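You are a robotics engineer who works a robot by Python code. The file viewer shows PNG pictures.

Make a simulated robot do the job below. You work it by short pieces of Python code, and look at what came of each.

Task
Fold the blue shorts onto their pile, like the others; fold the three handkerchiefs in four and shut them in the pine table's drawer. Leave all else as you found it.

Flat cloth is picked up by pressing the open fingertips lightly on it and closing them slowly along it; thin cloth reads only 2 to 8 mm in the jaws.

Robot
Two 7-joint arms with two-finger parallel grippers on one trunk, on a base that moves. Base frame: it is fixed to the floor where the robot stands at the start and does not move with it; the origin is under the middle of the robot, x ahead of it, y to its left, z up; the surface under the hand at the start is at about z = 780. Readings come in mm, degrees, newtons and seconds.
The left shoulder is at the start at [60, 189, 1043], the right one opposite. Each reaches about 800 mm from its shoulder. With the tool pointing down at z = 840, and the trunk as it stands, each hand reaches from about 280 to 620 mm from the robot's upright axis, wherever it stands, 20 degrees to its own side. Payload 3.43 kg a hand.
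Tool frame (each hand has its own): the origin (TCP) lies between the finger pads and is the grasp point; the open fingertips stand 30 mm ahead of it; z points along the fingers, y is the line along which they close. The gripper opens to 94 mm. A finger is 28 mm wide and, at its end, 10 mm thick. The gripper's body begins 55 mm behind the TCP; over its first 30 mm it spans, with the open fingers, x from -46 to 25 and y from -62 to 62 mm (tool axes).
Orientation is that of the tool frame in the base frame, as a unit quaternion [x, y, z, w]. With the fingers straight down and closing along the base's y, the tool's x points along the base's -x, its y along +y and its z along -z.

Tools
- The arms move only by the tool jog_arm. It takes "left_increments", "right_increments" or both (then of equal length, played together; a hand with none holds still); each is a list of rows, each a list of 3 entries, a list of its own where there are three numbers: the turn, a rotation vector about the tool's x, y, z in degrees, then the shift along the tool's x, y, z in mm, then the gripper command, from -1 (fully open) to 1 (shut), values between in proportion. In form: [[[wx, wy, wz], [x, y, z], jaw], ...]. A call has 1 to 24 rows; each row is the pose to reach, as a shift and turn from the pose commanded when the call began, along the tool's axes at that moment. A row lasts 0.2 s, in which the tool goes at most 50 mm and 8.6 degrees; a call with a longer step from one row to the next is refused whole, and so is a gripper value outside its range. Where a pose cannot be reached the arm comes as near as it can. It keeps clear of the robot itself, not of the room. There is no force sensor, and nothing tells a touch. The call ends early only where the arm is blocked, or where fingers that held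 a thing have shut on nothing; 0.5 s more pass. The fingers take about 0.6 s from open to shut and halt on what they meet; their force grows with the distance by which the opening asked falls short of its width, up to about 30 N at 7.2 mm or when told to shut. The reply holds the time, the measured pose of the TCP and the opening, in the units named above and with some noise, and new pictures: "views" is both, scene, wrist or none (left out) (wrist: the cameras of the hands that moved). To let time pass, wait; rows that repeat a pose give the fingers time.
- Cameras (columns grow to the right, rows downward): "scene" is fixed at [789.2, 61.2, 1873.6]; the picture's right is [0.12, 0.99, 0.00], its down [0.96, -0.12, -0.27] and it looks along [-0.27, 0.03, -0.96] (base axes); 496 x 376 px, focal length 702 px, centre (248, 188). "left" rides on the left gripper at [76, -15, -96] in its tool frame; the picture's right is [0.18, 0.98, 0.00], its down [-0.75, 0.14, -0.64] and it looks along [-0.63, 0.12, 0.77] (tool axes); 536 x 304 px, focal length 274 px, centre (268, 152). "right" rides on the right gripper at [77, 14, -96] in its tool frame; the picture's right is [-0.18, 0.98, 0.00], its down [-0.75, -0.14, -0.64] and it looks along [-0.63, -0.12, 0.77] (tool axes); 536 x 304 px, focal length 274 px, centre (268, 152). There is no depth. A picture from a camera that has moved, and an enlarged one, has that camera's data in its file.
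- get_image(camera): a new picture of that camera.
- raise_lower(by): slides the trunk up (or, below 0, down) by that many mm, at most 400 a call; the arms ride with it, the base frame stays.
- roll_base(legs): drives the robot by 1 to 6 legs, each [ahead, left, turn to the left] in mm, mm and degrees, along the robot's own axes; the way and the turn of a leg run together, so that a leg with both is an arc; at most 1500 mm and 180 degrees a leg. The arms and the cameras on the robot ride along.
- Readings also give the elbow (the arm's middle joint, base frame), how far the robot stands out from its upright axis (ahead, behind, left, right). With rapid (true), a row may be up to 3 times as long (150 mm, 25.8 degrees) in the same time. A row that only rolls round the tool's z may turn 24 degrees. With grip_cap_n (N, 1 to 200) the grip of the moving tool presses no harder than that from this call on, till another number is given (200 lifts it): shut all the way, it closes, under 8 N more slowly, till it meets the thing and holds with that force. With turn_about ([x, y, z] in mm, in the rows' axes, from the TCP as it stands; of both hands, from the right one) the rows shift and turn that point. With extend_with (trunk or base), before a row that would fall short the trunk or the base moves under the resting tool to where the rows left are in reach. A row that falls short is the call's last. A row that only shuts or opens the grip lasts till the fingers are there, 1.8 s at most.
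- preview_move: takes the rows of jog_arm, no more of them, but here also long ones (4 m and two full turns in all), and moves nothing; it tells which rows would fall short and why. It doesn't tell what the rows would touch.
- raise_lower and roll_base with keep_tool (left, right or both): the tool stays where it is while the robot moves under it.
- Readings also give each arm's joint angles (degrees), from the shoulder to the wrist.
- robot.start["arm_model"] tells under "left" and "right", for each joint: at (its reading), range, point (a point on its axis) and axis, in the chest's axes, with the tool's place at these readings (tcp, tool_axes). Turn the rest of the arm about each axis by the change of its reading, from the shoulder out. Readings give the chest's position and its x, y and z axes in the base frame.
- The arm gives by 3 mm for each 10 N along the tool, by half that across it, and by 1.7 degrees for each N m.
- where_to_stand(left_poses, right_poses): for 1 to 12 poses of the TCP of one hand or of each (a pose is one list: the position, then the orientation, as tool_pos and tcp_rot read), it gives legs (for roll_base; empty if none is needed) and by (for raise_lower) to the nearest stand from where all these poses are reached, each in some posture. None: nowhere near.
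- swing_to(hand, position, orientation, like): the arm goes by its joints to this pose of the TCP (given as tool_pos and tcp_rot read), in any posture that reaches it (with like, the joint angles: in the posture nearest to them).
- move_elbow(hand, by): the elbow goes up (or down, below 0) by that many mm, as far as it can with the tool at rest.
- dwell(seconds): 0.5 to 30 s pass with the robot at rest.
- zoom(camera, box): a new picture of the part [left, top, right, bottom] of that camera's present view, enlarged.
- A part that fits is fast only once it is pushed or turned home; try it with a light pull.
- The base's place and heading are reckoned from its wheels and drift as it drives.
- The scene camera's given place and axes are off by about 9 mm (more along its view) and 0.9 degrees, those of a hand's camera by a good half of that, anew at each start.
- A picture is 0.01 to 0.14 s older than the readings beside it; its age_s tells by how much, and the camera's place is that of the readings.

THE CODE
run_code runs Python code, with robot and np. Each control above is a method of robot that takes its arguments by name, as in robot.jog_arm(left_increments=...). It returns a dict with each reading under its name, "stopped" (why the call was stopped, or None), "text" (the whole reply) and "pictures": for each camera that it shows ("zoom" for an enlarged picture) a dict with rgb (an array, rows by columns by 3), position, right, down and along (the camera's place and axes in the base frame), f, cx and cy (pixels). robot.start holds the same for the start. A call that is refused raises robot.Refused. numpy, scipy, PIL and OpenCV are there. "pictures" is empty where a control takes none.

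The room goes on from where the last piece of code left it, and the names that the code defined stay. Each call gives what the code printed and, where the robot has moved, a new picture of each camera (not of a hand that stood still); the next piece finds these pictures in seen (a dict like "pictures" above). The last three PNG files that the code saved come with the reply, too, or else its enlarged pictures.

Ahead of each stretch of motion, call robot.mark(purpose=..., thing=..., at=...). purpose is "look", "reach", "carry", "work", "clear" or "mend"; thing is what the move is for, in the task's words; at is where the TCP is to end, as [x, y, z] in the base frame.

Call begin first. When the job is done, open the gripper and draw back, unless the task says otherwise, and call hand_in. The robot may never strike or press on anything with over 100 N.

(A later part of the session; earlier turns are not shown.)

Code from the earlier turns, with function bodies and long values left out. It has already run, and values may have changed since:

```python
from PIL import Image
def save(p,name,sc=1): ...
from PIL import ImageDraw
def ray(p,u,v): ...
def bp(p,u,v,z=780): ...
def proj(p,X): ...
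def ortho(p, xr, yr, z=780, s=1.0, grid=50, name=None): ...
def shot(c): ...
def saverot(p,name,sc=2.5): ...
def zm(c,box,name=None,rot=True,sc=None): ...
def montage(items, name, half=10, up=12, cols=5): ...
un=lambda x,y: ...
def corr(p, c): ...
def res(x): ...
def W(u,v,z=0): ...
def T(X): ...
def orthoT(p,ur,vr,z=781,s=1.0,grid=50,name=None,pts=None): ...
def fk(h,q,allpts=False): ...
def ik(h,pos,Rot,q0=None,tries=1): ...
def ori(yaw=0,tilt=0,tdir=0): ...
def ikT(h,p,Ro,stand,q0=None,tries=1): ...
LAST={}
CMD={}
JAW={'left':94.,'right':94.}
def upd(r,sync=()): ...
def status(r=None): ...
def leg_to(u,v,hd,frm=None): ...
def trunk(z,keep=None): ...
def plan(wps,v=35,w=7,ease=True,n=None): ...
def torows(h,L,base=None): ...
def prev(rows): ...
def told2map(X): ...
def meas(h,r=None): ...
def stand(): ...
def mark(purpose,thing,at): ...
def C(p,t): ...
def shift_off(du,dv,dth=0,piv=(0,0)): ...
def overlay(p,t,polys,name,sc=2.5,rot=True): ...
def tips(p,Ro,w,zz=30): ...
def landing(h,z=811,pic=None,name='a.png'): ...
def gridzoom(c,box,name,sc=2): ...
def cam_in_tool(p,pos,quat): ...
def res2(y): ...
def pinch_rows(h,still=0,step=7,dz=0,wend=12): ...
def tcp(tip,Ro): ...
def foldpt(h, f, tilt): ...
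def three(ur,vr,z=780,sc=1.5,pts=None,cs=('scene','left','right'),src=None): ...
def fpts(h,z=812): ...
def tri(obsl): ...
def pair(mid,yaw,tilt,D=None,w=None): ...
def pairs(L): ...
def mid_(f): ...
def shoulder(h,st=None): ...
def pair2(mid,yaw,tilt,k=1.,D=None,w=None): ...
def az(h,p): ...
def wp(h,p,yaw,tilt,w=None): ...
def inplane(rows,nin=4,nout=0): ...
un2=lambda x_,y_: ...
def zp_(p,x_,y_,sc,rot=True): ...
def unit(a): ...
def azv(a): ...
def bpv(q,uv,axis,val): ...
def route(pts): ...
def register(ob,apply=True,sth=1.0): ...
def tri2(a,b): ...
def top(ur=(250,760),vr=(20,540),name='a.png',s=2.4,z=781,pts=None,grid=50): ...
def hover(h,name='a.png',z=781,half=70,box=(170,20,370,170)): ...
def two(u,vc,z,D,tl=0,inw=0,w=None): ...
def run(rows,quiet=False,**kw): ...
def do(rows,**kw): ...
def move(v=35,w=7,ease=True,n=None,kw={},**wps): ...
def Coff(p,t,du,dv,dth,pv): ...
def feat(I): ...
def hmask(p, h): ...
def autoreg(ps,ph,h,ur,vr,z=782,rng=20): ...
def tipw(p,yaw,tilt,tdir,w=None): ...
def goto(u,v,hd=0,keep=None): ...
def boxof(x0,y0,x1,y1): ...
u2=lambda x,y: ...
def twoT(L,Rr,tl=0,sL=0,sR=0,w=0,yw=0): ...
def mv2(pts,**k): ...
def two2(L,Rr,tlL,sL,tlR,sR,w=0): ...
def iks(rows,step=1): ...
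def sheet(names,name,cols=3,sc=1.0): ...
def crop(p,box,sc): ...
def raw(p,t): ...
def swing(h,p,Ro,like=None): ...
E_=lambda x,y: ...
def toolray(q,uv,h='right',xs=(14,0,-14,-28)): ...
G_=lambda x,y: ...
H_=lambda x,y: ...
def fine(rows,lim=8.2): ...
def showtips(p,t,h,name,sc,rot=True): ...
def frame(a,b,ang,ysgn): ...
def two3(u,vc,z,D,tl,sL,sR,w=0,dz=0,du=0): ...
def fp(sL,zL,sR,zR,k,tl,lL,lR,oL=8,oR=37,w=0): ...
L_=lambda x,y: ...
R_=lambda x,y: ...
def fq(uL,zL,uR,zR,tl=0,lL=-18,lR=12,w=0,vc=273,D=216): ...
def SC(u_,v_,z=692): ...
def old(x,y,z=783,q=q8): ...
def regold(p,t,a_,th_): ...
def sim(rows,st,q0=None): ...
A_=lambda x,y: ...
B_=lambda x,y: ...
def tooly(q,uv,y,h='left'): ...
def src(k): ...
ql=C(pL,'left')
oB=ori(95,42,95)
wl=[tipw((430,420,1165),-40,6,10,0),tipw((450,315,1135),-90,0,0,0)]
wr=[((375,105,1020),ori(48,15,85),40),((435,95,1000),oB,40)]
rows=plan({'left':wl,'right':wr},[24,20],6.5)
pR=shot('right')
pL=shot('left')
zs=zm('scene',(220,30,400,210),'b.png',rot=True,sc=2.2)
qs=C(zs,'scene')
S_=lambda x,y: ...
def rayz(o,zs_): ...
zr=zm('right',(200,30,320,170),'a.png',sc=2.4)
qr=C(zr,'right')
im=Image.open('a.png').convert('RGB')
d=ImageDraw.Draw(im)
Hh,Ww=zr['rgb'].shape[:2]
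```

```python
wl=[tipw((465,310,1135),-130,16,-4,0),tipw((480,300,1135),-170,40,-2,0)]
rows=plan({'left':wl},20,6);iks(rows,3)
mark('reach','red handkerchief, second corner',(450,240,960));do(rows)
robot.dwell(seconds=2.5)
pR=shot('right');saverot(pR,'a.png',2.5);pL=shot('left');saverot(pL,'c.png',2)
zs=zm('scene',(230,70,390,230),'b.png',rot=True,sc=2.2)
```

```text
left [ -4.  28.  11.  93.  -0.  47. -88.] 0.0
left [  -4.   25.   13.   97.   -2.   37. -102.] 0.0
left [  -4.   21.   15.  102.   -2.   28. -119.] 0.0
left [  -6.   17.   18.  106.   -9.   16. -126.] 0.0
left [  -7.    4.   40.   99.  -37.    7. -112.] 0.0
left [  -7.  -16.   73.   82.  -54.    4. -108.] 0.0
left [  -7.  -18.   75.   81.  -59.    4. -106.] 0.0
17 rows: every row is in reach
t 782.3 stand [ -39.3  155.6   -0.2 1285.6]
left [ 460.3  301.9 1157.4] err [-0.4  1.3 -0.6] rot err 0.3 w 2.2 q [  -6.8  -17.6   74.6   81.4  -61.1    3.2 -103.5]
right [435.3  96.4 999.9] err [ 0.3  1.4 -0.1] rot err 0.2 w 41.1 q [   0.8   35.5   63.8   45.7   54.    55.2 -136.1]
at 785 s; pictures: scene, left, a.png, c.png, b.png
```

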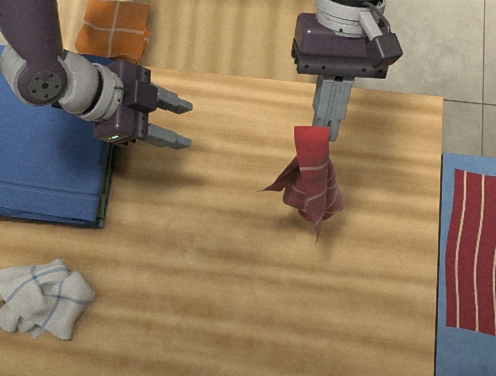

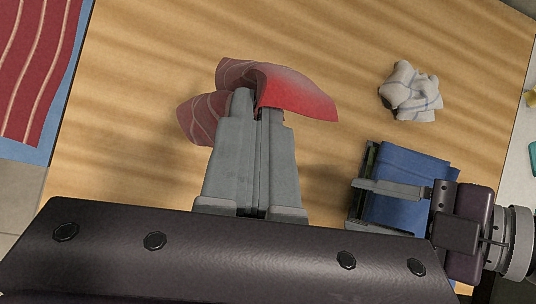

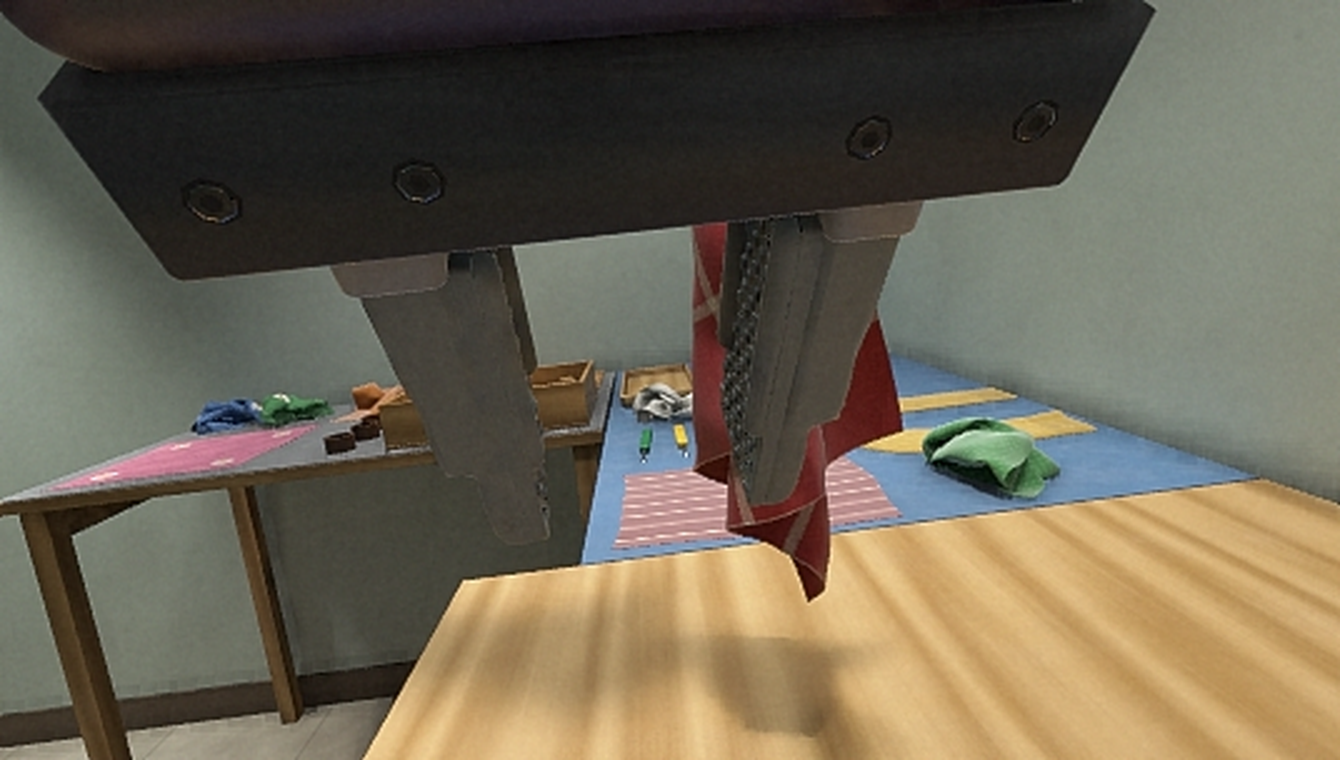

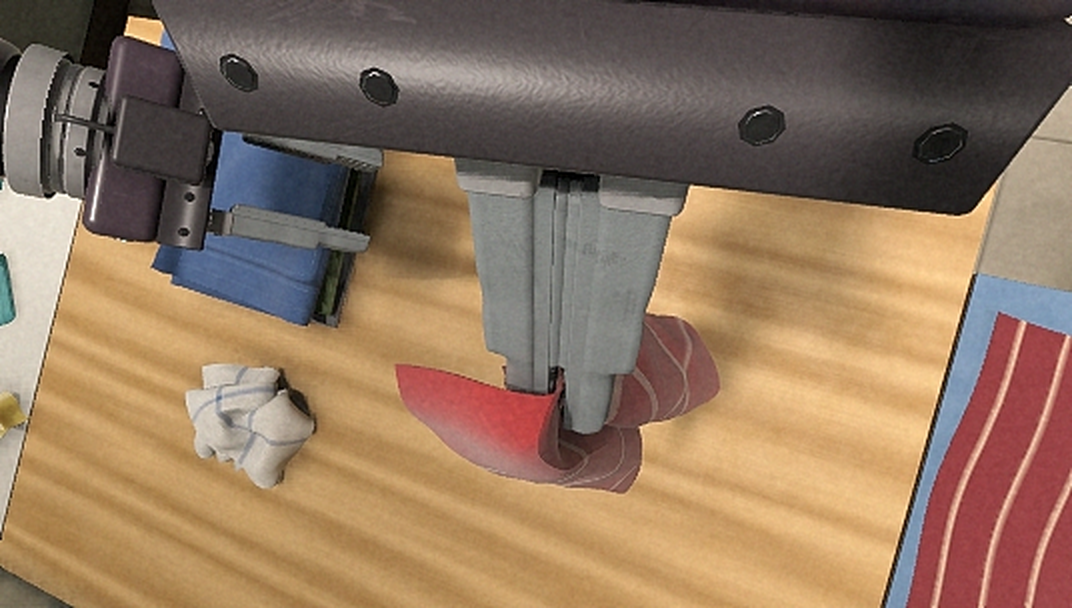

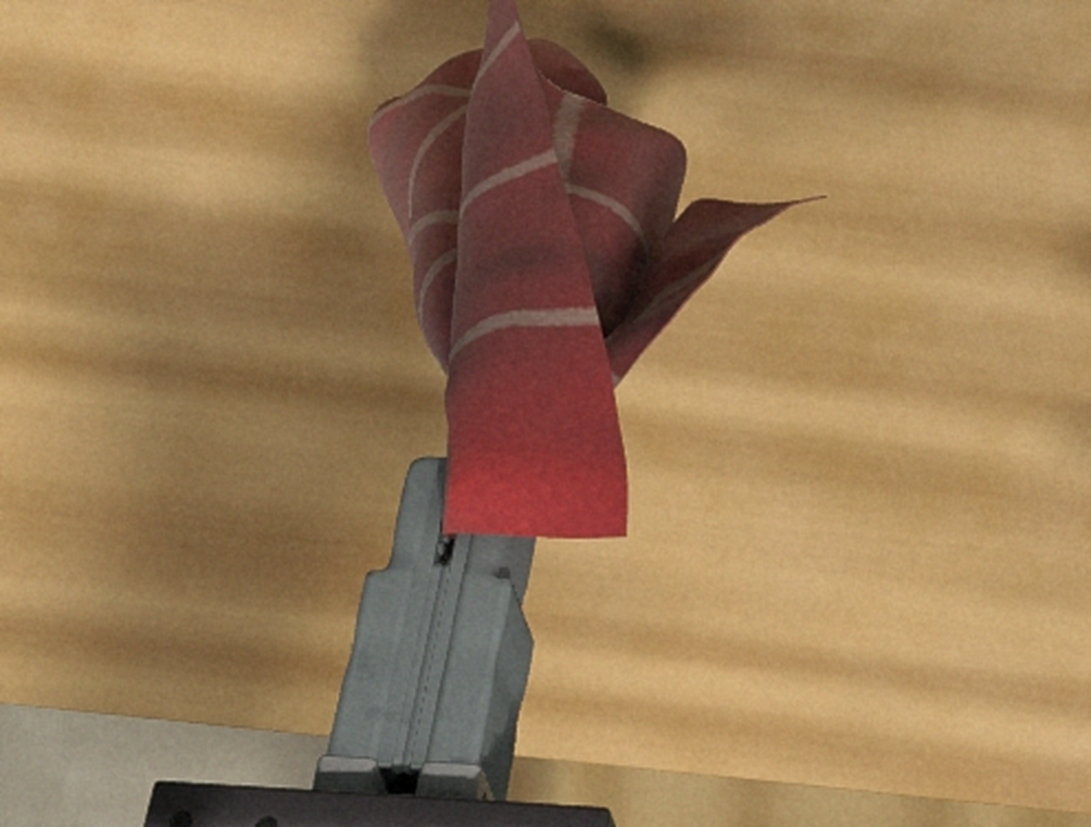

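```python
zs=zm('scene',(245,140,325,220),'b.png',rot=True,sc=2.2)
Image.open('b.png').point(lambda x:min(255,int(255*(x/255)**0.75*1.05))).save('b.png')
qs=C(zs,'scene');S_=lambda x,y:(qs,zp_(zs,x,y,2.2))
zr=zm('right',(160,50,280,190),'a.png',sc=2.4)
zl=zm('left',boxof(560,400,760,560),'c.png',sc=2)
```

```text
at 785 s; pictures: b.png, a.png, c.png
```

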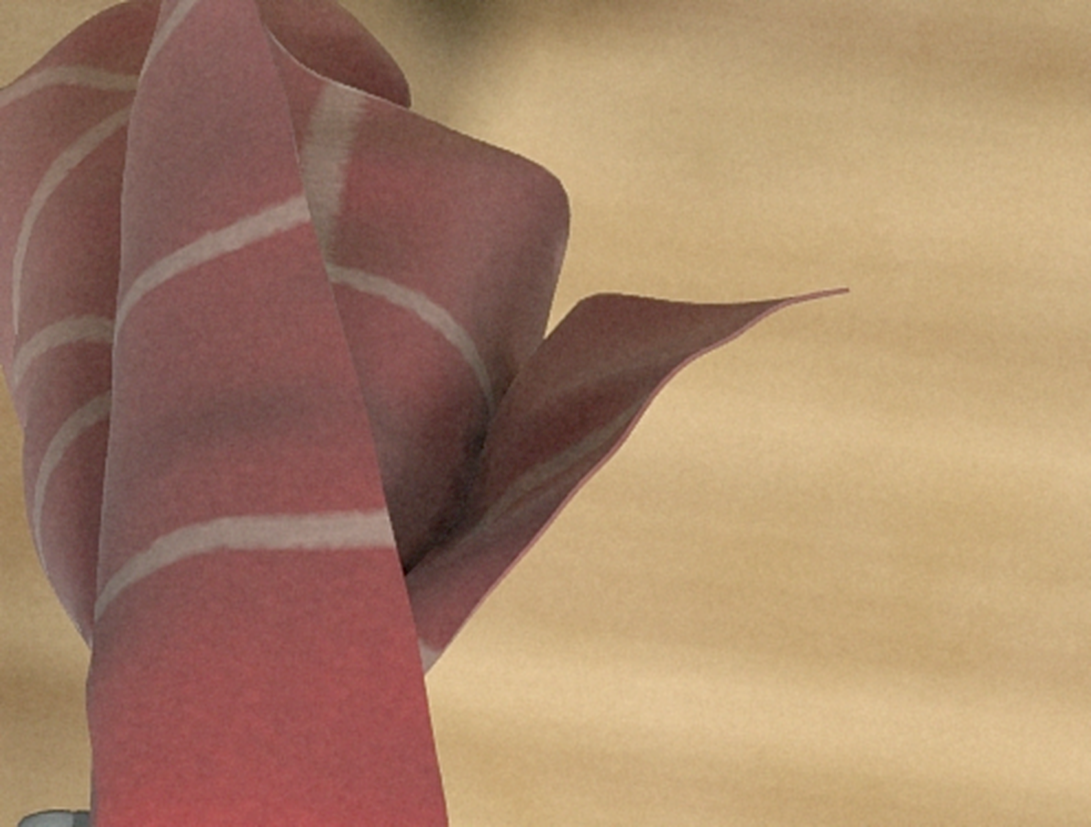

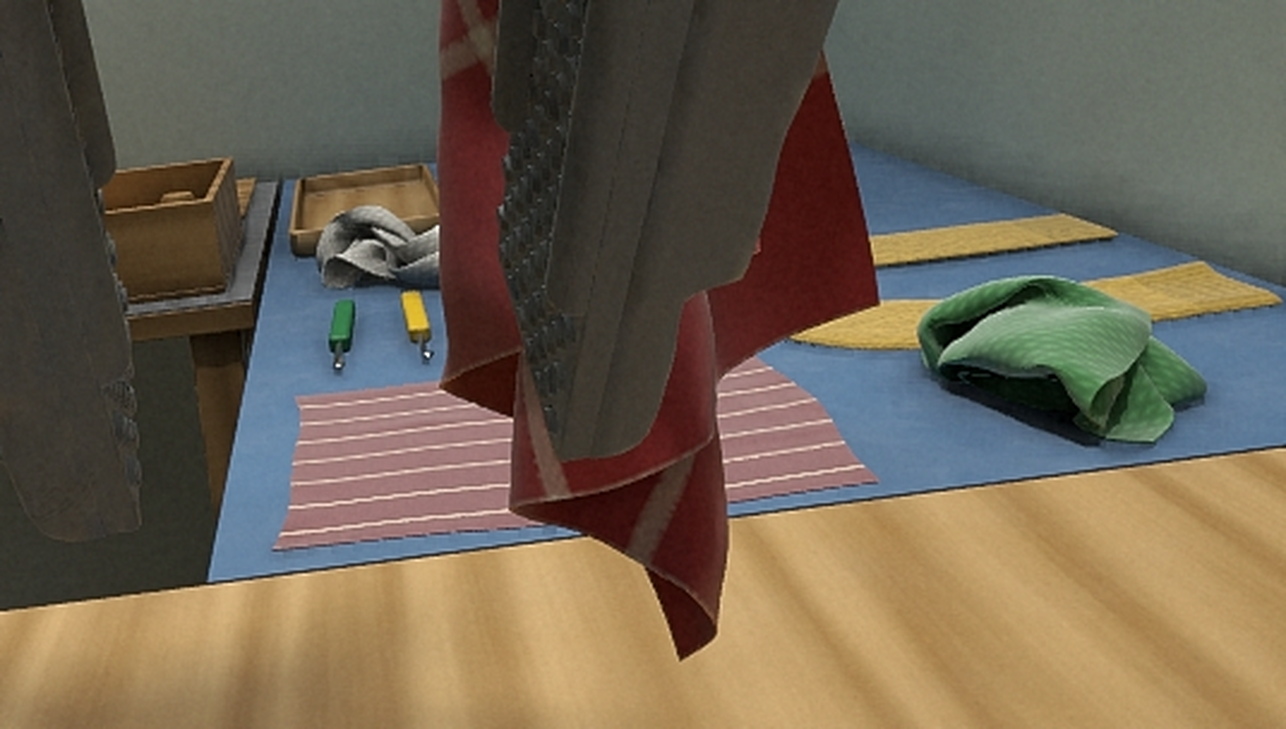

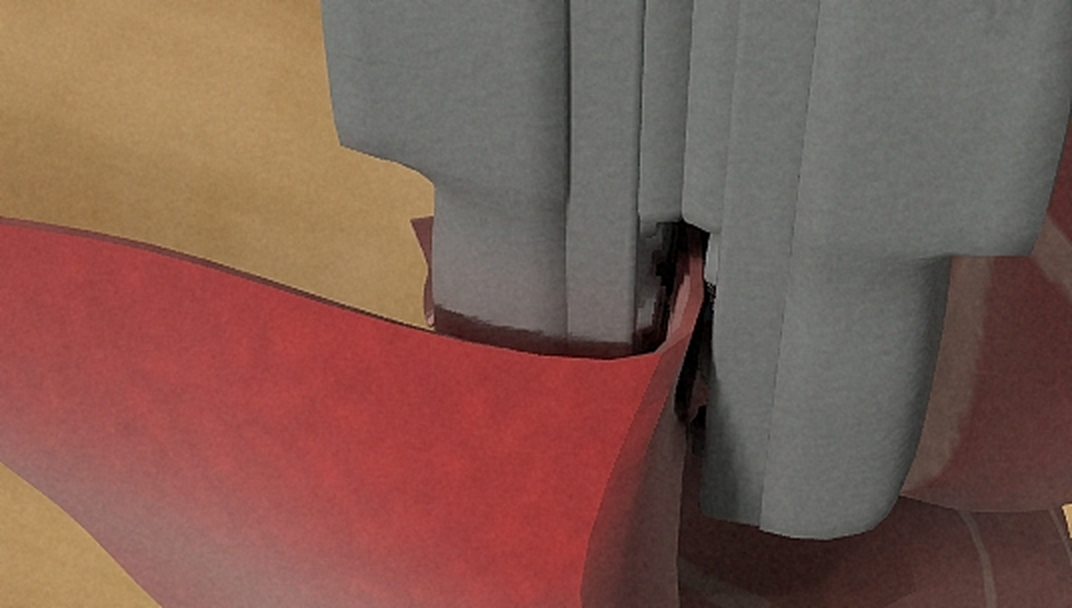

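```python
ql=C(zl,'left');qr=C(zr,'right');L_=lambda x,y:(ql,zp_(zl,x,y,2));R_=lambda x,y:(qr,zp_(zr,x,y,2.4))
print(tri([S_(849,290),L_(411,218)]))
for nm,a in[('K2',(849,290)),('hem l198?',(645,408)),('hem l',(690,362)),('hem l128',(432,660)),('side bend',(600,295)),('lobe',(562,190)),('lobe line',(345,95))]:print(nm,rayz(S_(*a),(1080,1040,1000,970,940,900)))
print(tri([S_(600,295),R_(445,385)]),tri([S_(562,190),R_(712,440)]),tri([S_(562,190),R_(515,508)]))
print(meas('left')[0]+30*meas('left')[1][:,2])
```

```text
(array([505.7, 225.3, 943.8]), [array([0.3, 0.2]), array([0.2, 0.3])])
K2 [[542, 227, 1080], [531, 226, 1040], [521, 226, 1000], [513, 225, 970], [505, 225, 940], [494, 225, 900]]
hem l198? [[525, 248, 1080], [514, 249, 1040], [502, 250, 1000], [494, 250, 970], [485, 251, 940], [474, 252, 900]]
hem l [[531, 244, 1080], [520, 244, 1040], [509, 245, 1000], [501, 245, 970], [492, 245, 940], [481, 246, 900]]
hem l128 [[492, 270, 1080], [479, 272, 1040], [466, 273, 1000], [456, 275, 970], [446, 276, 940], [433, 278, 900]]
side bend [[538, 255, 1080], [527, 256, 1040], [516, 257, 1000], [508, 258, 970], [500, 259, 940], [489, 260, 900]]
lobe [[550, 260, 1080], [540, 262, 1040], [529, 263, 1000], [522, 264, 970], [514, 265, 940], [504, 266, 900]]
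lobe line [[558, 286, 1080], [548, 289, 1040], [539, 291, 1000], [531, 293, 970], [524, 295, 940], [514, 298, 900]]
(array([473.2, 261.8, 924.1]), [array([ 16.8, -70.3]), array([-42.4,  -7.3])]) (array([507.5, 265.6, 910.2]), [array([-1.6,  3.6]), array([2.3, 0.5])]) (array([482.8, 270.2, 892. ]), [array([ 17.3, -57.1]), array([-34.5,  -6.5])])
[ 479.6  301.1 1134.4]
at 785 s; pictures: none, as the robot has not moved
```

```python
oB=ori(104,46,104);tB=np.array([501,250,956.])
pre=tcp(tB,oB)-65*oB[:,2]
rows=plan({'right':[(pre,oB,38)]},22,6);iks(rows,3);iks({'right':[(tcp(tB,oB),oB,38)]})
mark('reach','red handkerchief, second corner',tcp(tB,oB));do(rows)
robot.dwell(seconds=1.0)
zr=zm('right',boxof(400,200,900,680),'a.png',sc=2)
Image.open('a.png').point(lambda x:min(255,int(255*(x/255)**0.75*1.05))).save('a.png')
zs=zm('scene',(215,125,325,225),'b.png',rot=True,sc=2.2);showtips(zs,'scene',['right'],'b.png',2.2)
```

```text
right [   0.   39.   57.   50.   55.   55. -137.] 0.0
right [  -4.   74.  -11.   84.   58.   55. -140.] 0.4
right [  -9.   77.  -12.   76.   57.   55. -134.] 18.3
right [  -9.   78.  -12.   75.   57.   55. -133.] 20.7
right [ -14.   86.  -12.   66.   58.   55. -131.] 11.8
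8 rows: right hand would fall short: row 5, 6, 7, 8 (row 5: joint 6 at its end (1 is at the shoulder); short by 18.0 mm and 2.0 degrees; another posture of the arm reaches the last pose; with extend_with the robot looks for a place from which the rows are in reach)
Traceback (most recent call last):
  File "code315", line 4, in <module>
    mark('reach','red handkerchief, second corner',tcp(tB,oB));do(rows)
                                                               ~~^^^^^^
  File "code87", line 18, in do
    if 'every row' not in r['text']: raise Exception('not in reach')
                                     ^^^^^^^^^^^^^^^^^^^^^^^^^^^^^^^
Exception: not in reach
at 785 s; pictures: scene
```

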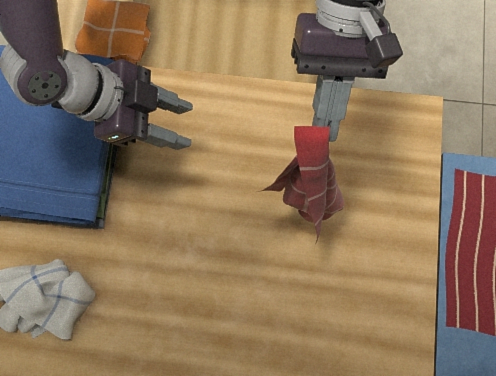

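```python
st=stand()
for du,dv,dz in[(-40,0,0),(-60,0,0),(-80,0,0),(-60,-30,0),(-60,30,0),(-60,0,-15)]:
    for az,tl in[(102,45),(98,45)]:
        o=ori(az,tl,az);t=tB+[du,dv,dz]
        q,e=ikT('right',tcp(t,o)-65*o[:,2],o,st,q0=LAST['right_joint angles']);q2,e2=ikT('right',tcp(t,o),o,st,q0=q)
        ql_,el=ikT('left',CMD['left'][0]+[du,dv,dz],CMD['left'][1],st,q0=LAST['left_joint angles'])
        print(du,dv,dz,az,np.round(q),round(e,1),np.round(q2),round(e2,1),np.round(ql_),round(el))
```

```text
-40 0 0 102 [  -9.   74.  -11.   84.   59.   55. -138.] 1.7 [ -15.   81.  -11.   78.   64.   52. -138.] 0.0 [  -8.  -18.   65.   99. -146.    7.  -17.] 0
-40 0 0 98 [  -9.   52.   33.   58.   60.   55. -133.] 0.0 [ -15.   60.   32.   53.   64.   51. -133.] 0.0 [  -8.  -18.   65.   99. -146.    7.  -17.] 0
-60 0 0 102 [ -10.   56.   22.   69.   60.   55. -138.] 0.0 [ -15.   63.   23.   64.   65.   51. -139.] 0.0 [  -9.  -18.   60.  107. -155.   10.   -7.] 0
-60 0 0 98 [ -10.   43.   49.   51.   60.   55. -132.] 0.0 [ -15.   52.   48.   45.   64.   51. -133.] 0.0 [  -9.  -18.   60.  107. -155.   10.   -7.] 0
-80 0 0 102 [ -10.   45.   42.   60.   60.   55. -137.] 0.0 [ -16.   53.   42.   55.   65.   51. -138.] 0.0 [  -9.  -18.   56.  115. -159.   14.   -3.] 0
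-80 0 0 98 [ -10.   35.   62.   45.   60.   55. -132.] 0.0 [ -16.   45.   61.   39.   65.   51. -132.] 0.0 [  -9.  -18.   56.  115. -159.   14.   -3.] 0
-60 -30 0 102 [  -6.   62.    7.   81.   59.   55. -143.] 0.1 [ -12.   69.    8.   77.   65.   51. -144.] 0.0 [ -15.  -18.   62.  105. -132.   12.  -25.] 0
-60 -30 0 98 [  -6.   45.   40.   61.   60.   55. -138.] 0.0 [ -12.   53.   40.   55.   65.   51. -139.] 0.0 [ -15.  -18.   62.  105. -132.   12.  -25.] 0
-60 30 0 102 [ -13.   52.   32.   59.   60.   55. -133.] 0.0 [ -19.   61.   31.   53.   64.   51. -133.] 0.0 [  -2.  -18.   60.  108.   -1.  -10. -167.] 0
-60 30 0 98 [ -13.   42.   56.   41.   59.   55. -127.] 0.0 [ -19.   52.   53.   35.   63.   51. -126.] 0.0 [  -2.  -18.   60.  108.   -1.  -10. -167.] 0
-60 0 -15 102 [ -10.   56.   27.   64.   60.   55. -138.] 0.0 [ -15.   64.   27.   58.   65.   51. -138.] 0.0 [  -9.  -18.   65.  105. -159.   12.   -4.] 0
-60 0 -15 98 [ -10.   44.   52.   47.   60.   55. -132.] 0.0 [ -15.   54.   50.   41.   64.   51. -132.] 0.0 [  -9.  -18.   65.  105. -159.   12.   -4.] 0
at 785 s; pictures: none, as the robot has not moved
```

```python
for tl,td in[(32,-4),(30,-4),(34,-6)]:
    a=tipw((425,305,1135),-170,tl,td,0)
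    rows=plan({'left':[a]},12,3);print(tl,td);iks(rows,3)
```

```text
32 -4
left [  -7.  -17.   72.   84.  -61.    3. -104.] 0.0
left [  -6.  -11.   55.  101.  -58.    2. -106.] 0.0
left [  -6.   -8.   48.  108.  -58.    1. -106.] 0.0
30 -4
left [  -7.  -16.   71.   84.  -60.    3. -104.] 0.0
left [  -6.   -6.   47.  105.  -57.    2. -107.] 0.0
left [  -6.   -0.   36.  114.  -56.    1. -108.] 0.0
34 -6
left [  -7.  -18.   73.   84.  -61.    3. -103.] 0.0
left [  -6.  -15.   61.   99.  -60.    0. -105.] 0.0
left [  -5.  -13.   55.  104.  -60.   -1. -105.] 0.0
at 785 s; pictures: none, as the robot has not moved
```

```python
oB=ori(102,45,102);tB=np.array([446,255,956.])
pre=tcp(tB,oB)-70*oB[:,2]
rows=plan({'right':[(pre,oB,38)],'left':[tipw((425,305,1135),-170,35,-4,0)]},14,4);iks(rows,4)
mark('reach','red handkerchief, second corner',tcp(tB,oB));do(rows)
robot.dwell(seconds=2.0)
zr=zm('right',boxof(400,200,900,680),'a.png',sc=2)
Image.open('a.png').point(lambda x:min(255,int(255*(x/255)**0.75*1.05))).save('a.png')
zs=zm('scene',(215,85,335,195),'b.png',rot=True,sc=2.2);showtips(zs,'scene',['right'],'b.png',2.2)
```

```text
right [   0.   37.   61.   48.   55.   55. -137.] 0.0
right [  -6.   46.   41.   59.   57.   55. -137.] 0.0
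right [ -10.   60.   14.   73.   60.   55. -138.] 0.0
left [  -7.  -18.   74.   82.  -61.    4. -103.] 0.0
left [ -6. -18.  67.  93. -70.   2. -94.] 0.0
left [ -6. -18.  62. 101. -72.   1. -92.] 0.0
9 rows: every row is in reach
t 787.1 stand [ -39.3  155.6   -0.2 1288.8]
left [ 407.9  308.3 1159.4] err [ 0.1  2.1 -0.2] rot err 0.3 w 2.2 q [  -5.9  -18.5   62.9   99.9  -53.4    1.3 -111.2]
right [ 460.8  188.1 1025.7] err [ 0.1  2.3 -1. ] rot err 0.1 w 38.1 q [  -9.6   58.7   17.    70.6   59.3   55.2 -137.4]
at 790 s; pictures: scene, right, left, a.png, b.png
```

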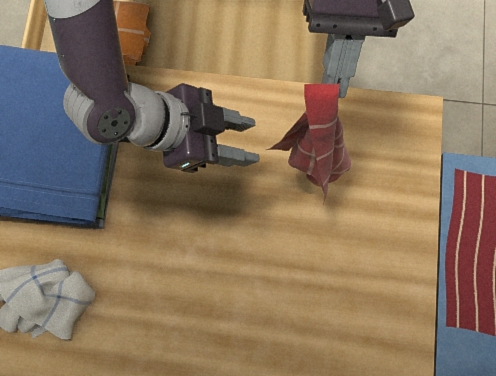

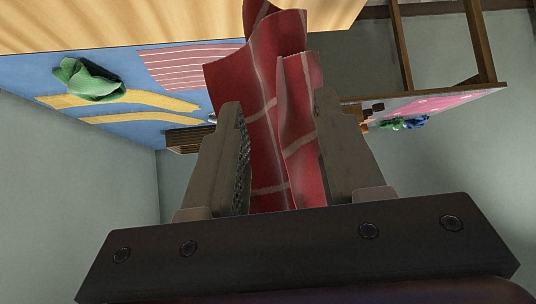

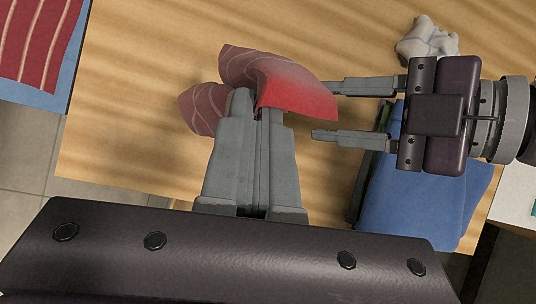

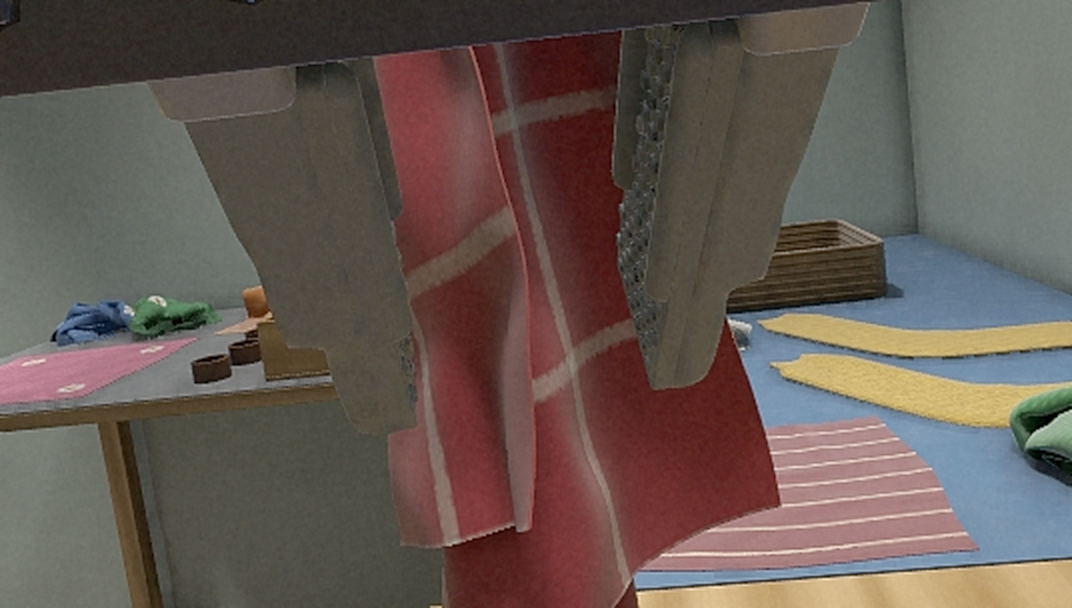

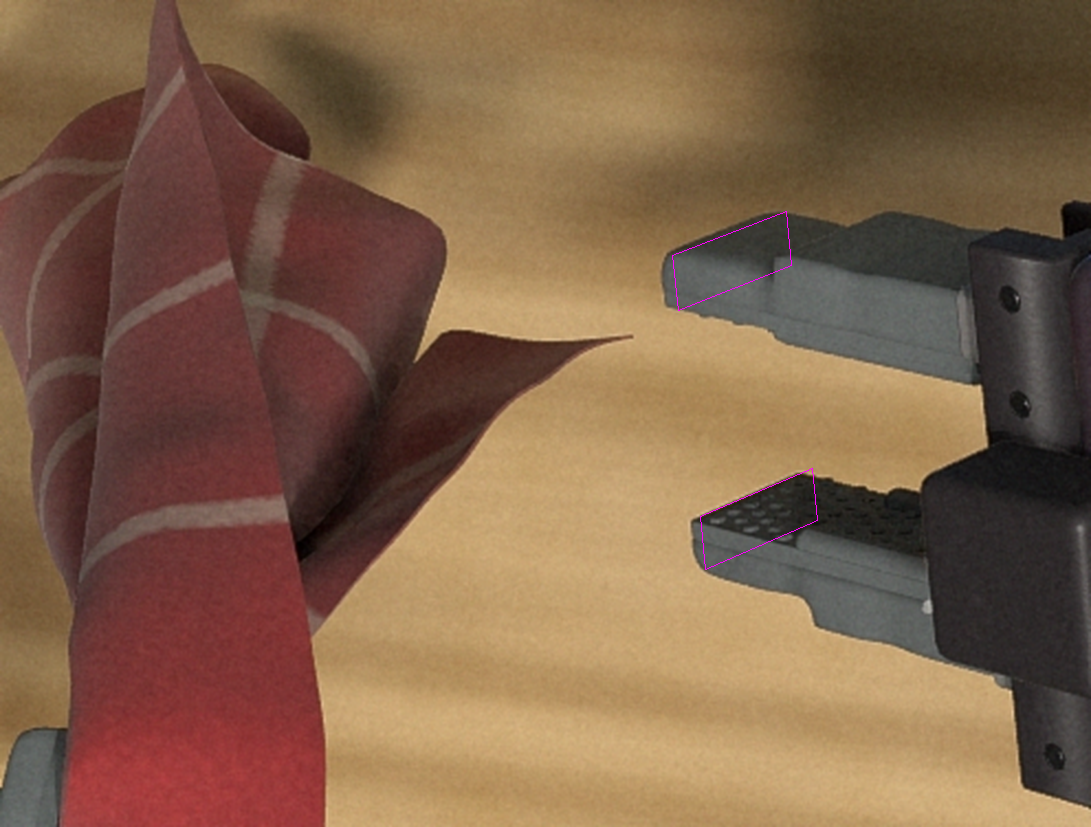

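```python
qs=C(zs,'scene');qr=C(zr,'right');S_=lambda x,y:(qs,zp_(zs,x,y,2.2));R_=lambda x,y:(qr,zp_(zr,x,y,2))
p,Ro=meas('right')
def tt(nm,a,b):
    X,r=tri([a,b]);print(nm,X,r,'tool',Ro.T@(X-p));return X
K2=tt('K2',S_(633,337),R_(524,530))
tt('hem l198',S_(478,430),R_(513,217))
tt('hem bulge',S_(560,365),R_(534,410))
tt('side bend',S_(450,331),R_(512,524))
tt('side line',S_(415,362),R_(450,543))
tt('hem up',S_(400,520),R_(475,50))
```

```text
K2 [448.6 229.5 959.7] [array([ 0.1, -1. ]), array([-0.9, -0.2])] tool [16.3  3.2 77.1]
hem l198 [ 450.1  254.7 1021.8] [array([0., 1.]), array([0.8, 0.2])] tool [-44.9  -3.5  50.4]
hem bulge [450.5 242.2 981. ] [array([-0.2,  2.8]), array([2.5, 0.5])] tool [-7.3 -1.2 70.5]
side bend [440.  263.6 944.9] [array([ 0.2, -2.9]), array([-2.4, -0.5])] tool [  1.9   4.4 112.4]
side line [426.3 269.3 937.4] [array([ -0. , -12.9]), array([-10.3,  -1.8])] tool [  1.2  16.7 123.7]
hem up [ 445.7  265.  1060.3] [array([-0.1, -1.4]), array([-1.1, -0.3])] tool [-79.8  -1.2  31. ]
at 790 s; pictures: none, as the robot has not moved
```

```python
tg=p+Ro@np.array([-5,1,93.]);oG=ori(102,49,102);print(tg)
rows=plan({'right':[(tcp(tg,oG),oG,36)]},13,3);iks(rows,2)
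mark('reach','red handkerchief, second corner',tcp(tg,oG));do(rows)
zr=zm('right',boxof(440,220,860,640),'a.png',sc=2)
Image.open('a.png').point(lambda x:min(255,int(255*(x/255)**0.75*1.05))).save('a.png')
zs=zm('scene',(235,100,335,190),'b.png',rot=True,sc=2.2)
```

```text
[445.3 255.6 963.5]
right [ -10.   60.   16.   71.   60.   55. -138.] 0.0
right [ -12.   62.   17.   69.   63.   55. -140.] 0.0
right [ -13.   66.   17.   67.   66.   55. -141.] 0.0
right [ -14.   67.   17.   65.   68.   55. -141.] 0.0
7 rows: every row is in reach
t 791.5 stand [ -39.3  155.6   -0.2 1288.8]
left [ 407.7  308.4 1159.5] err [-0.1  2.2 -0.1] rot err 0.3 w 2.2 q [  -5.9  -18.4   62.8  100.   -53.4    1.3 -111.3]
right [449.5 235.7 982.6] err [-0.5  2.2 -0.6] rot err 0.4 w 35.1 q [ -14.4   66.4   18.2   64.3   67.4   54.5 -140.5]
at 791 s; pictures: scene, right, a.png, b.png
```

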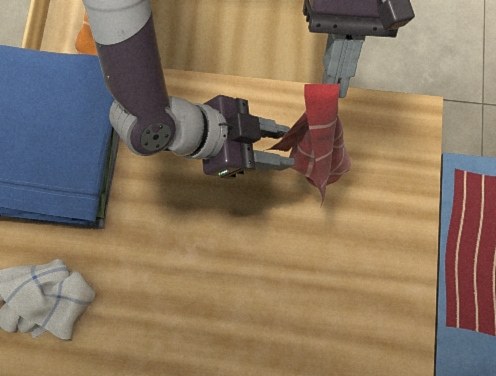

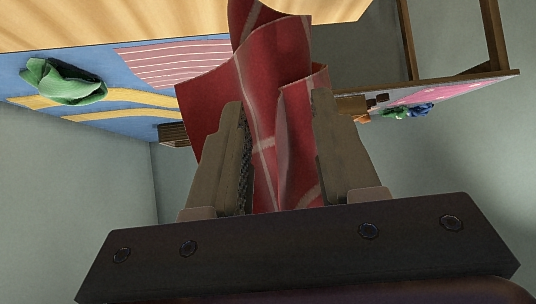

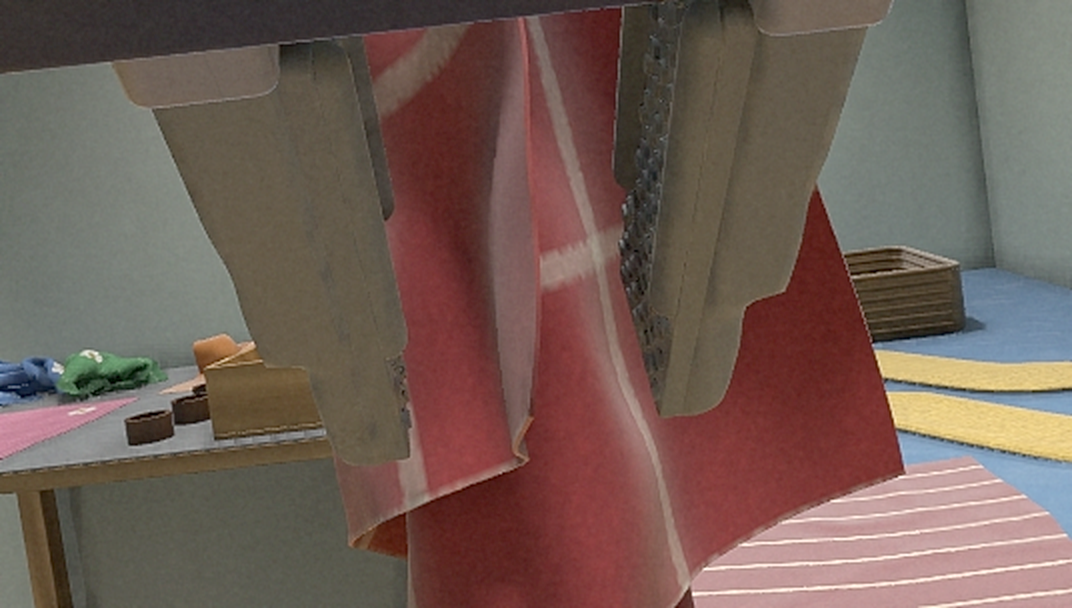

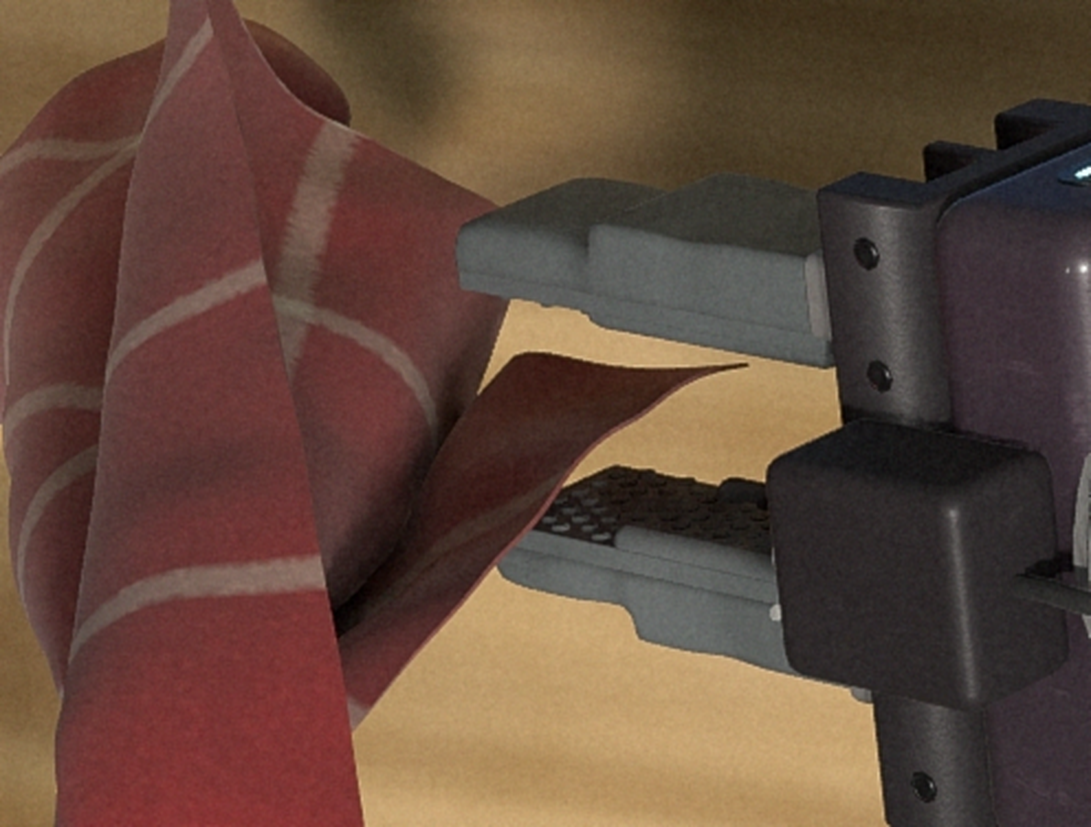

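```python
pc,Rc=CMD['right']
run({'right':[(pc+Rc@np.array([0,0,1.5]),Rc,14),(pc+Rc@np.array([0,0,2.]),Rc,0),(pc+Rc@np.array([0,0,2.]),Rc,0)]})
zr=zm('right',boxof(440,220,860,640),'a.png',sc=2)
VC=232
l,r=two3(455,VC-10,1060,186,6,-6,20)
wl=[tipw((432,312,1118),-145,20,-4,0),tipw((445,318,1088),-112,8,20,0),l]
wr=[tipw((440,212,978),99,32,99,0),tipw((446,162,1015),94,5,94,0),r]
rows=plan({'left':wl,'right':wr},22,6.5);iks(rows,4)
print([round(float(np.linalg.norm((a[0]+22*a[1][:,2])-(b[0]+18*b[1][:,2])))) for a,b in zip(rows['left'],rows['right'])]);prev(rows)
```

```text
t 792.3 stand [ -39.3  155.6   -0.2 1288.8]
left [ 407.8  308.4 1159.5] err [-0.   2.2 -0.1] rot err 0.3 w 2.2 q [  -5.9  -18.4   62.8  100.   -53.4    1.3 -111.3]
right [449.6 237.3 981.6] err [-0.1  2.3 -0.3] rot err 0.3 w 5.9 q [ -14.6   66.3   18.5   64.4   68.    54.1 -141.2]
left [  -6.  -15.   59.  101.  -51.    2. -110.] 0.0
left [  -4.   19.   13.  119.   -2.    9. -140.] 0.0
left [  -5.   26.   11.  109.   -9.   22. -110.] 0.0
left [ -6.  33.  11. 102. -11.  28. -85.] 0.0
left [ -7.  36.  12.  99. -14.  29. -70.] 0.0
right [ -15.   65.   19.   66.   67.   53. -140.] 0.0
right [ -16.   55.   19.   76.   56.   41. -130.] 0.0
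right [-20.  50.  13.  83.  25.  33. -97.] 0.0
right [-27.  47.  10.  83. -12.  41. -55.] 0.0
right [-31.  48.   9.  81. -26.  51. -40.] 0.0
[182, 180, 178, 176, 175, 173, 172, 171, 171, 171, 171, 173, 174, 177, 180, 181]
16 rows: every row is in reach
at 794 s; pictures: scene, right, a.png
```

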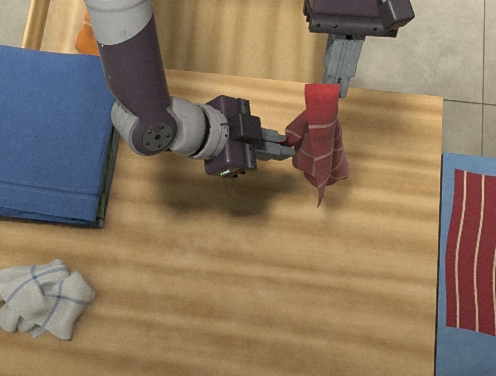

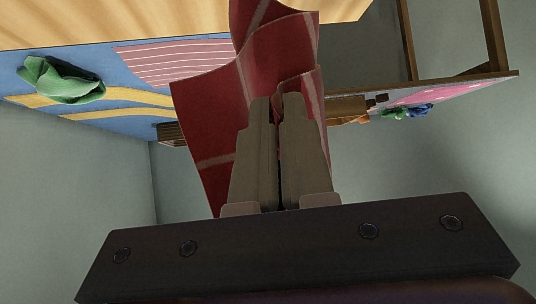

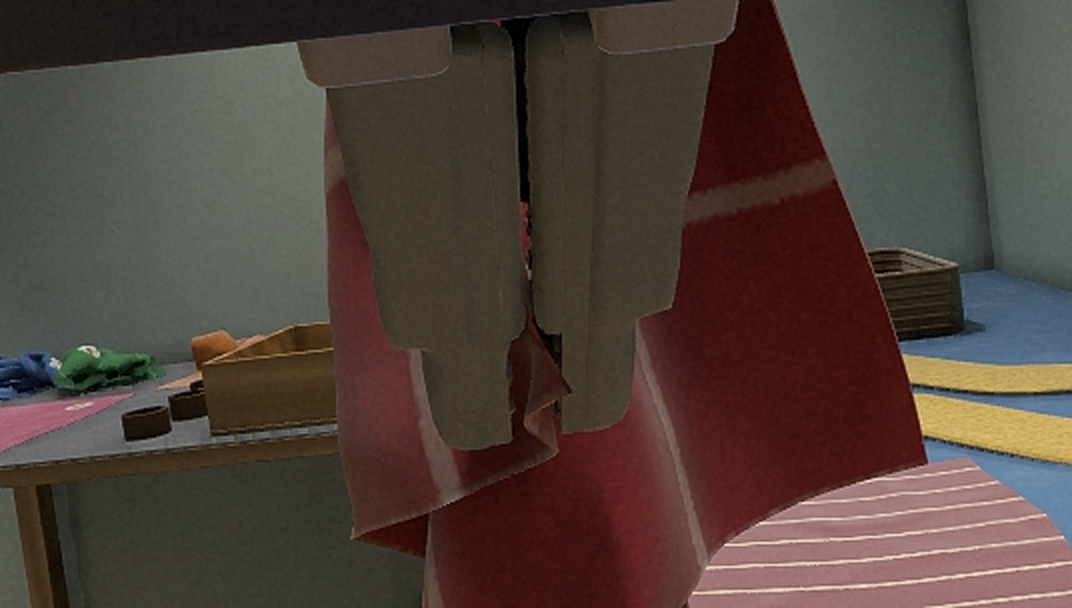

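```python
mark('work','red handkerchief',(455,222,1090));run(rows)
robot.dwell(seconds=1.0)
zs=zm('scene',(150,40,390,240),'a.png',rot=True,sc=2.2)
pR=shot('right');saverot(pR,'b.png',2);pL=shot('left');saverot(pL,'c.png',2)
```

```text
t 798.1 stand [ -39.3  155.6   -0.2 1288.8]
left [ 451.8  313.2 1089.7] err [-0.1  1.3  0. ] rot err 0.3 w 2.2 q [ -7.3  45.   -6.3 109.  -14.1  27.9 -70.4]
right [ 451.8  142.9 1088.9] err [-0.3  3.7  0.9] rot err 0.4 w 5.2 q [-31.1  47.6   8.4  81.2 -26.5  51.4 -39.5]
at 801 s; pictures: scene, right, left, a.png, b.png, c.png
```

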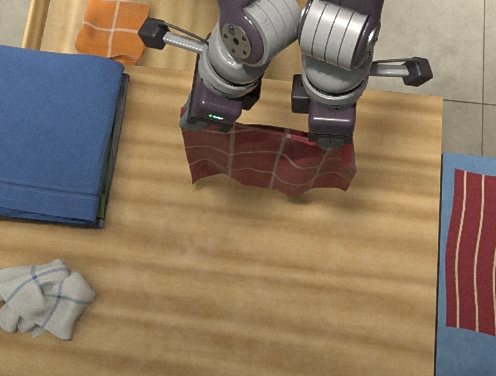

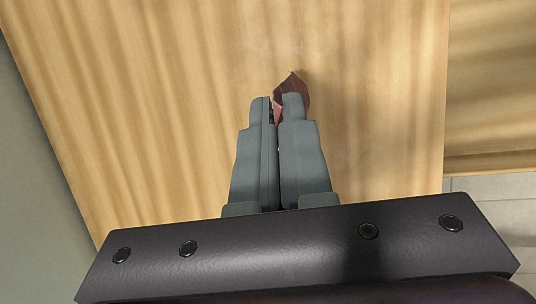

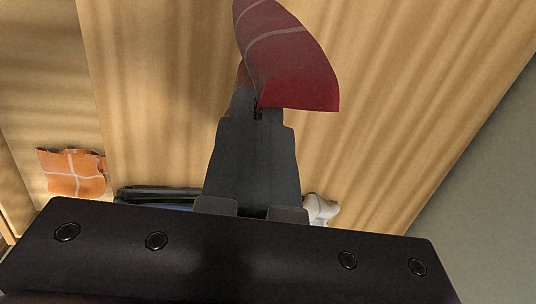

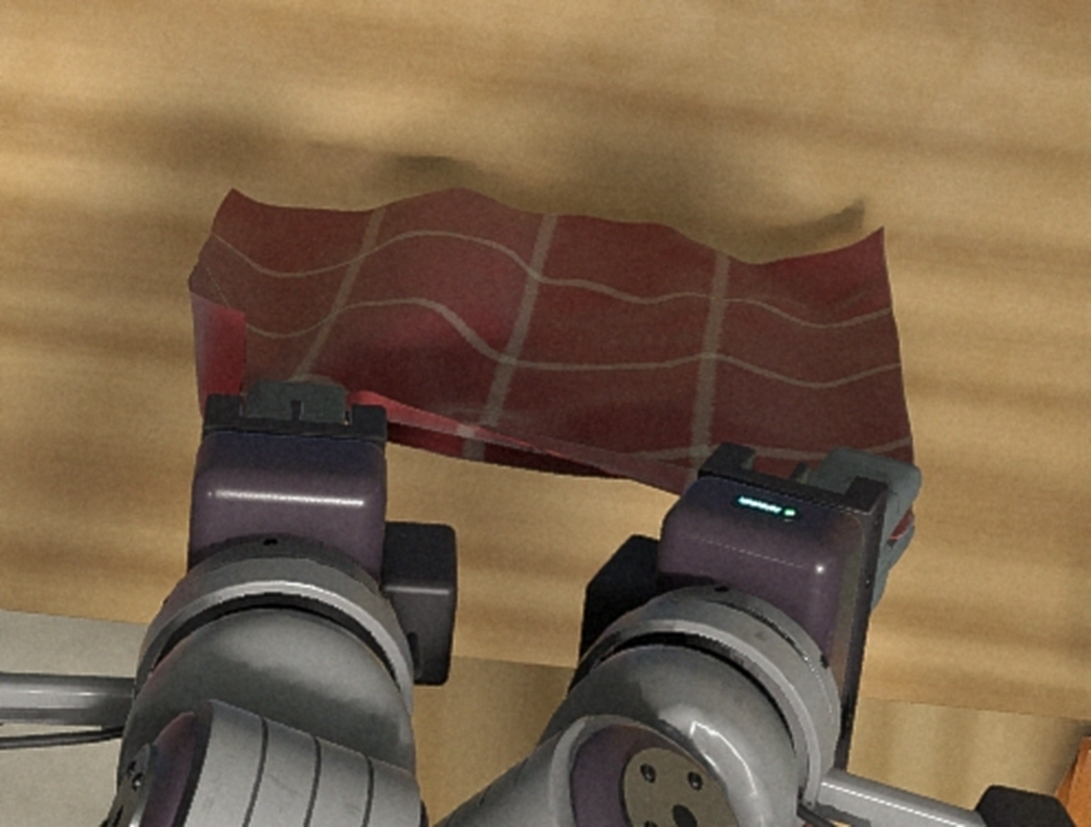

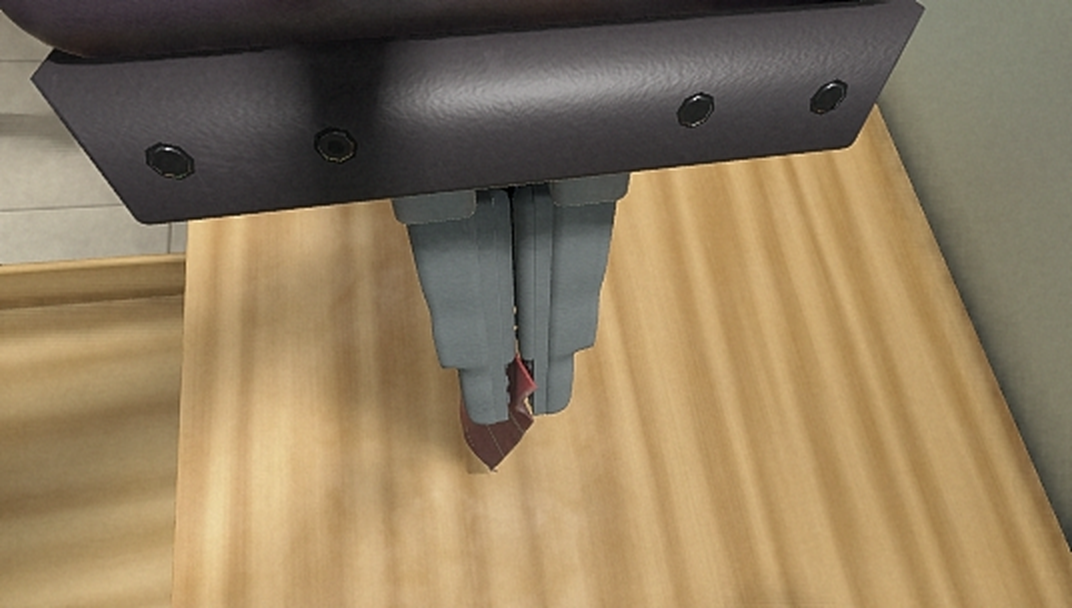

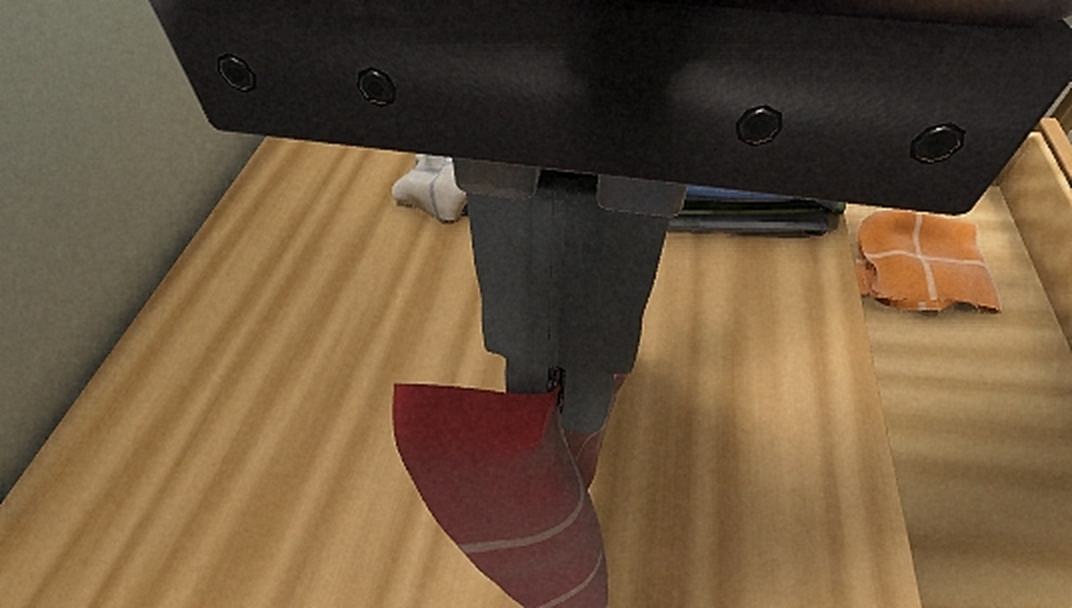

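```python
D=183
pts=[two3(u_,224,z_,D,t_,-5,19,dz=-7) for u_,z_,t_ in[(544,1050,15),(544,1014,15),(506,986,12),(449,948,6),(382,905,0)]]
rows=plan({'left':[a[0] for a in pts],'right':[a[1] for a in pts]},[28,16,18,22,22],5);iks(rows,5)
mark('work','red handkerchief',(382,224,935));do(rows)
zt=top((260,630),(50,420),'a.png',s=2.6)
pR=shot('right');saverot(pR,'b.png',2);pL=shot('left');saverot(pL,'c.png',2)
```

```text
left [ -7.  47.  -7. 105. -14.  28. -71.] 0.0
left [ -6.  59.  -7.  94. -18.  21. -67.] 0.0
left [ -7.  58.  -1. 103. -24.  15. -60.] 0.0
left [ -7.  60.   6. 107. -33.   9. -50.] 0.0
right [-30.  51.   7.  77. -27.  52. -41.] 0.0
right [-28.  65.   5.  63. -33.  48. -37.] 0.0
right [-31.  62.  12.  74. -31.  41. -33.] 0.0
right [-34.  62.  17.  79. -27.  36. -32.] 0.0
16 rows: every row is in reach
t 805.0 stand [ -39.3  155.6   -0.2 1288.8]
left [381.3 314.2 935.4] err [-0.7  1.3  0.5] rot err 0.5 w 2.2 q [ -7.4  58.1   8.3 106.3 -30.6   9.1 -52.6]
right [381.3 145.2 926. ] err [-0.7  2.9 -0.4] rot err 0.2 w 5.2 q [-34.2  61.7  18.   78.3 -27.1  36.1 -31.8]
at 807 s; pictures: scene, right, left, a.png, b.png, c.png
```

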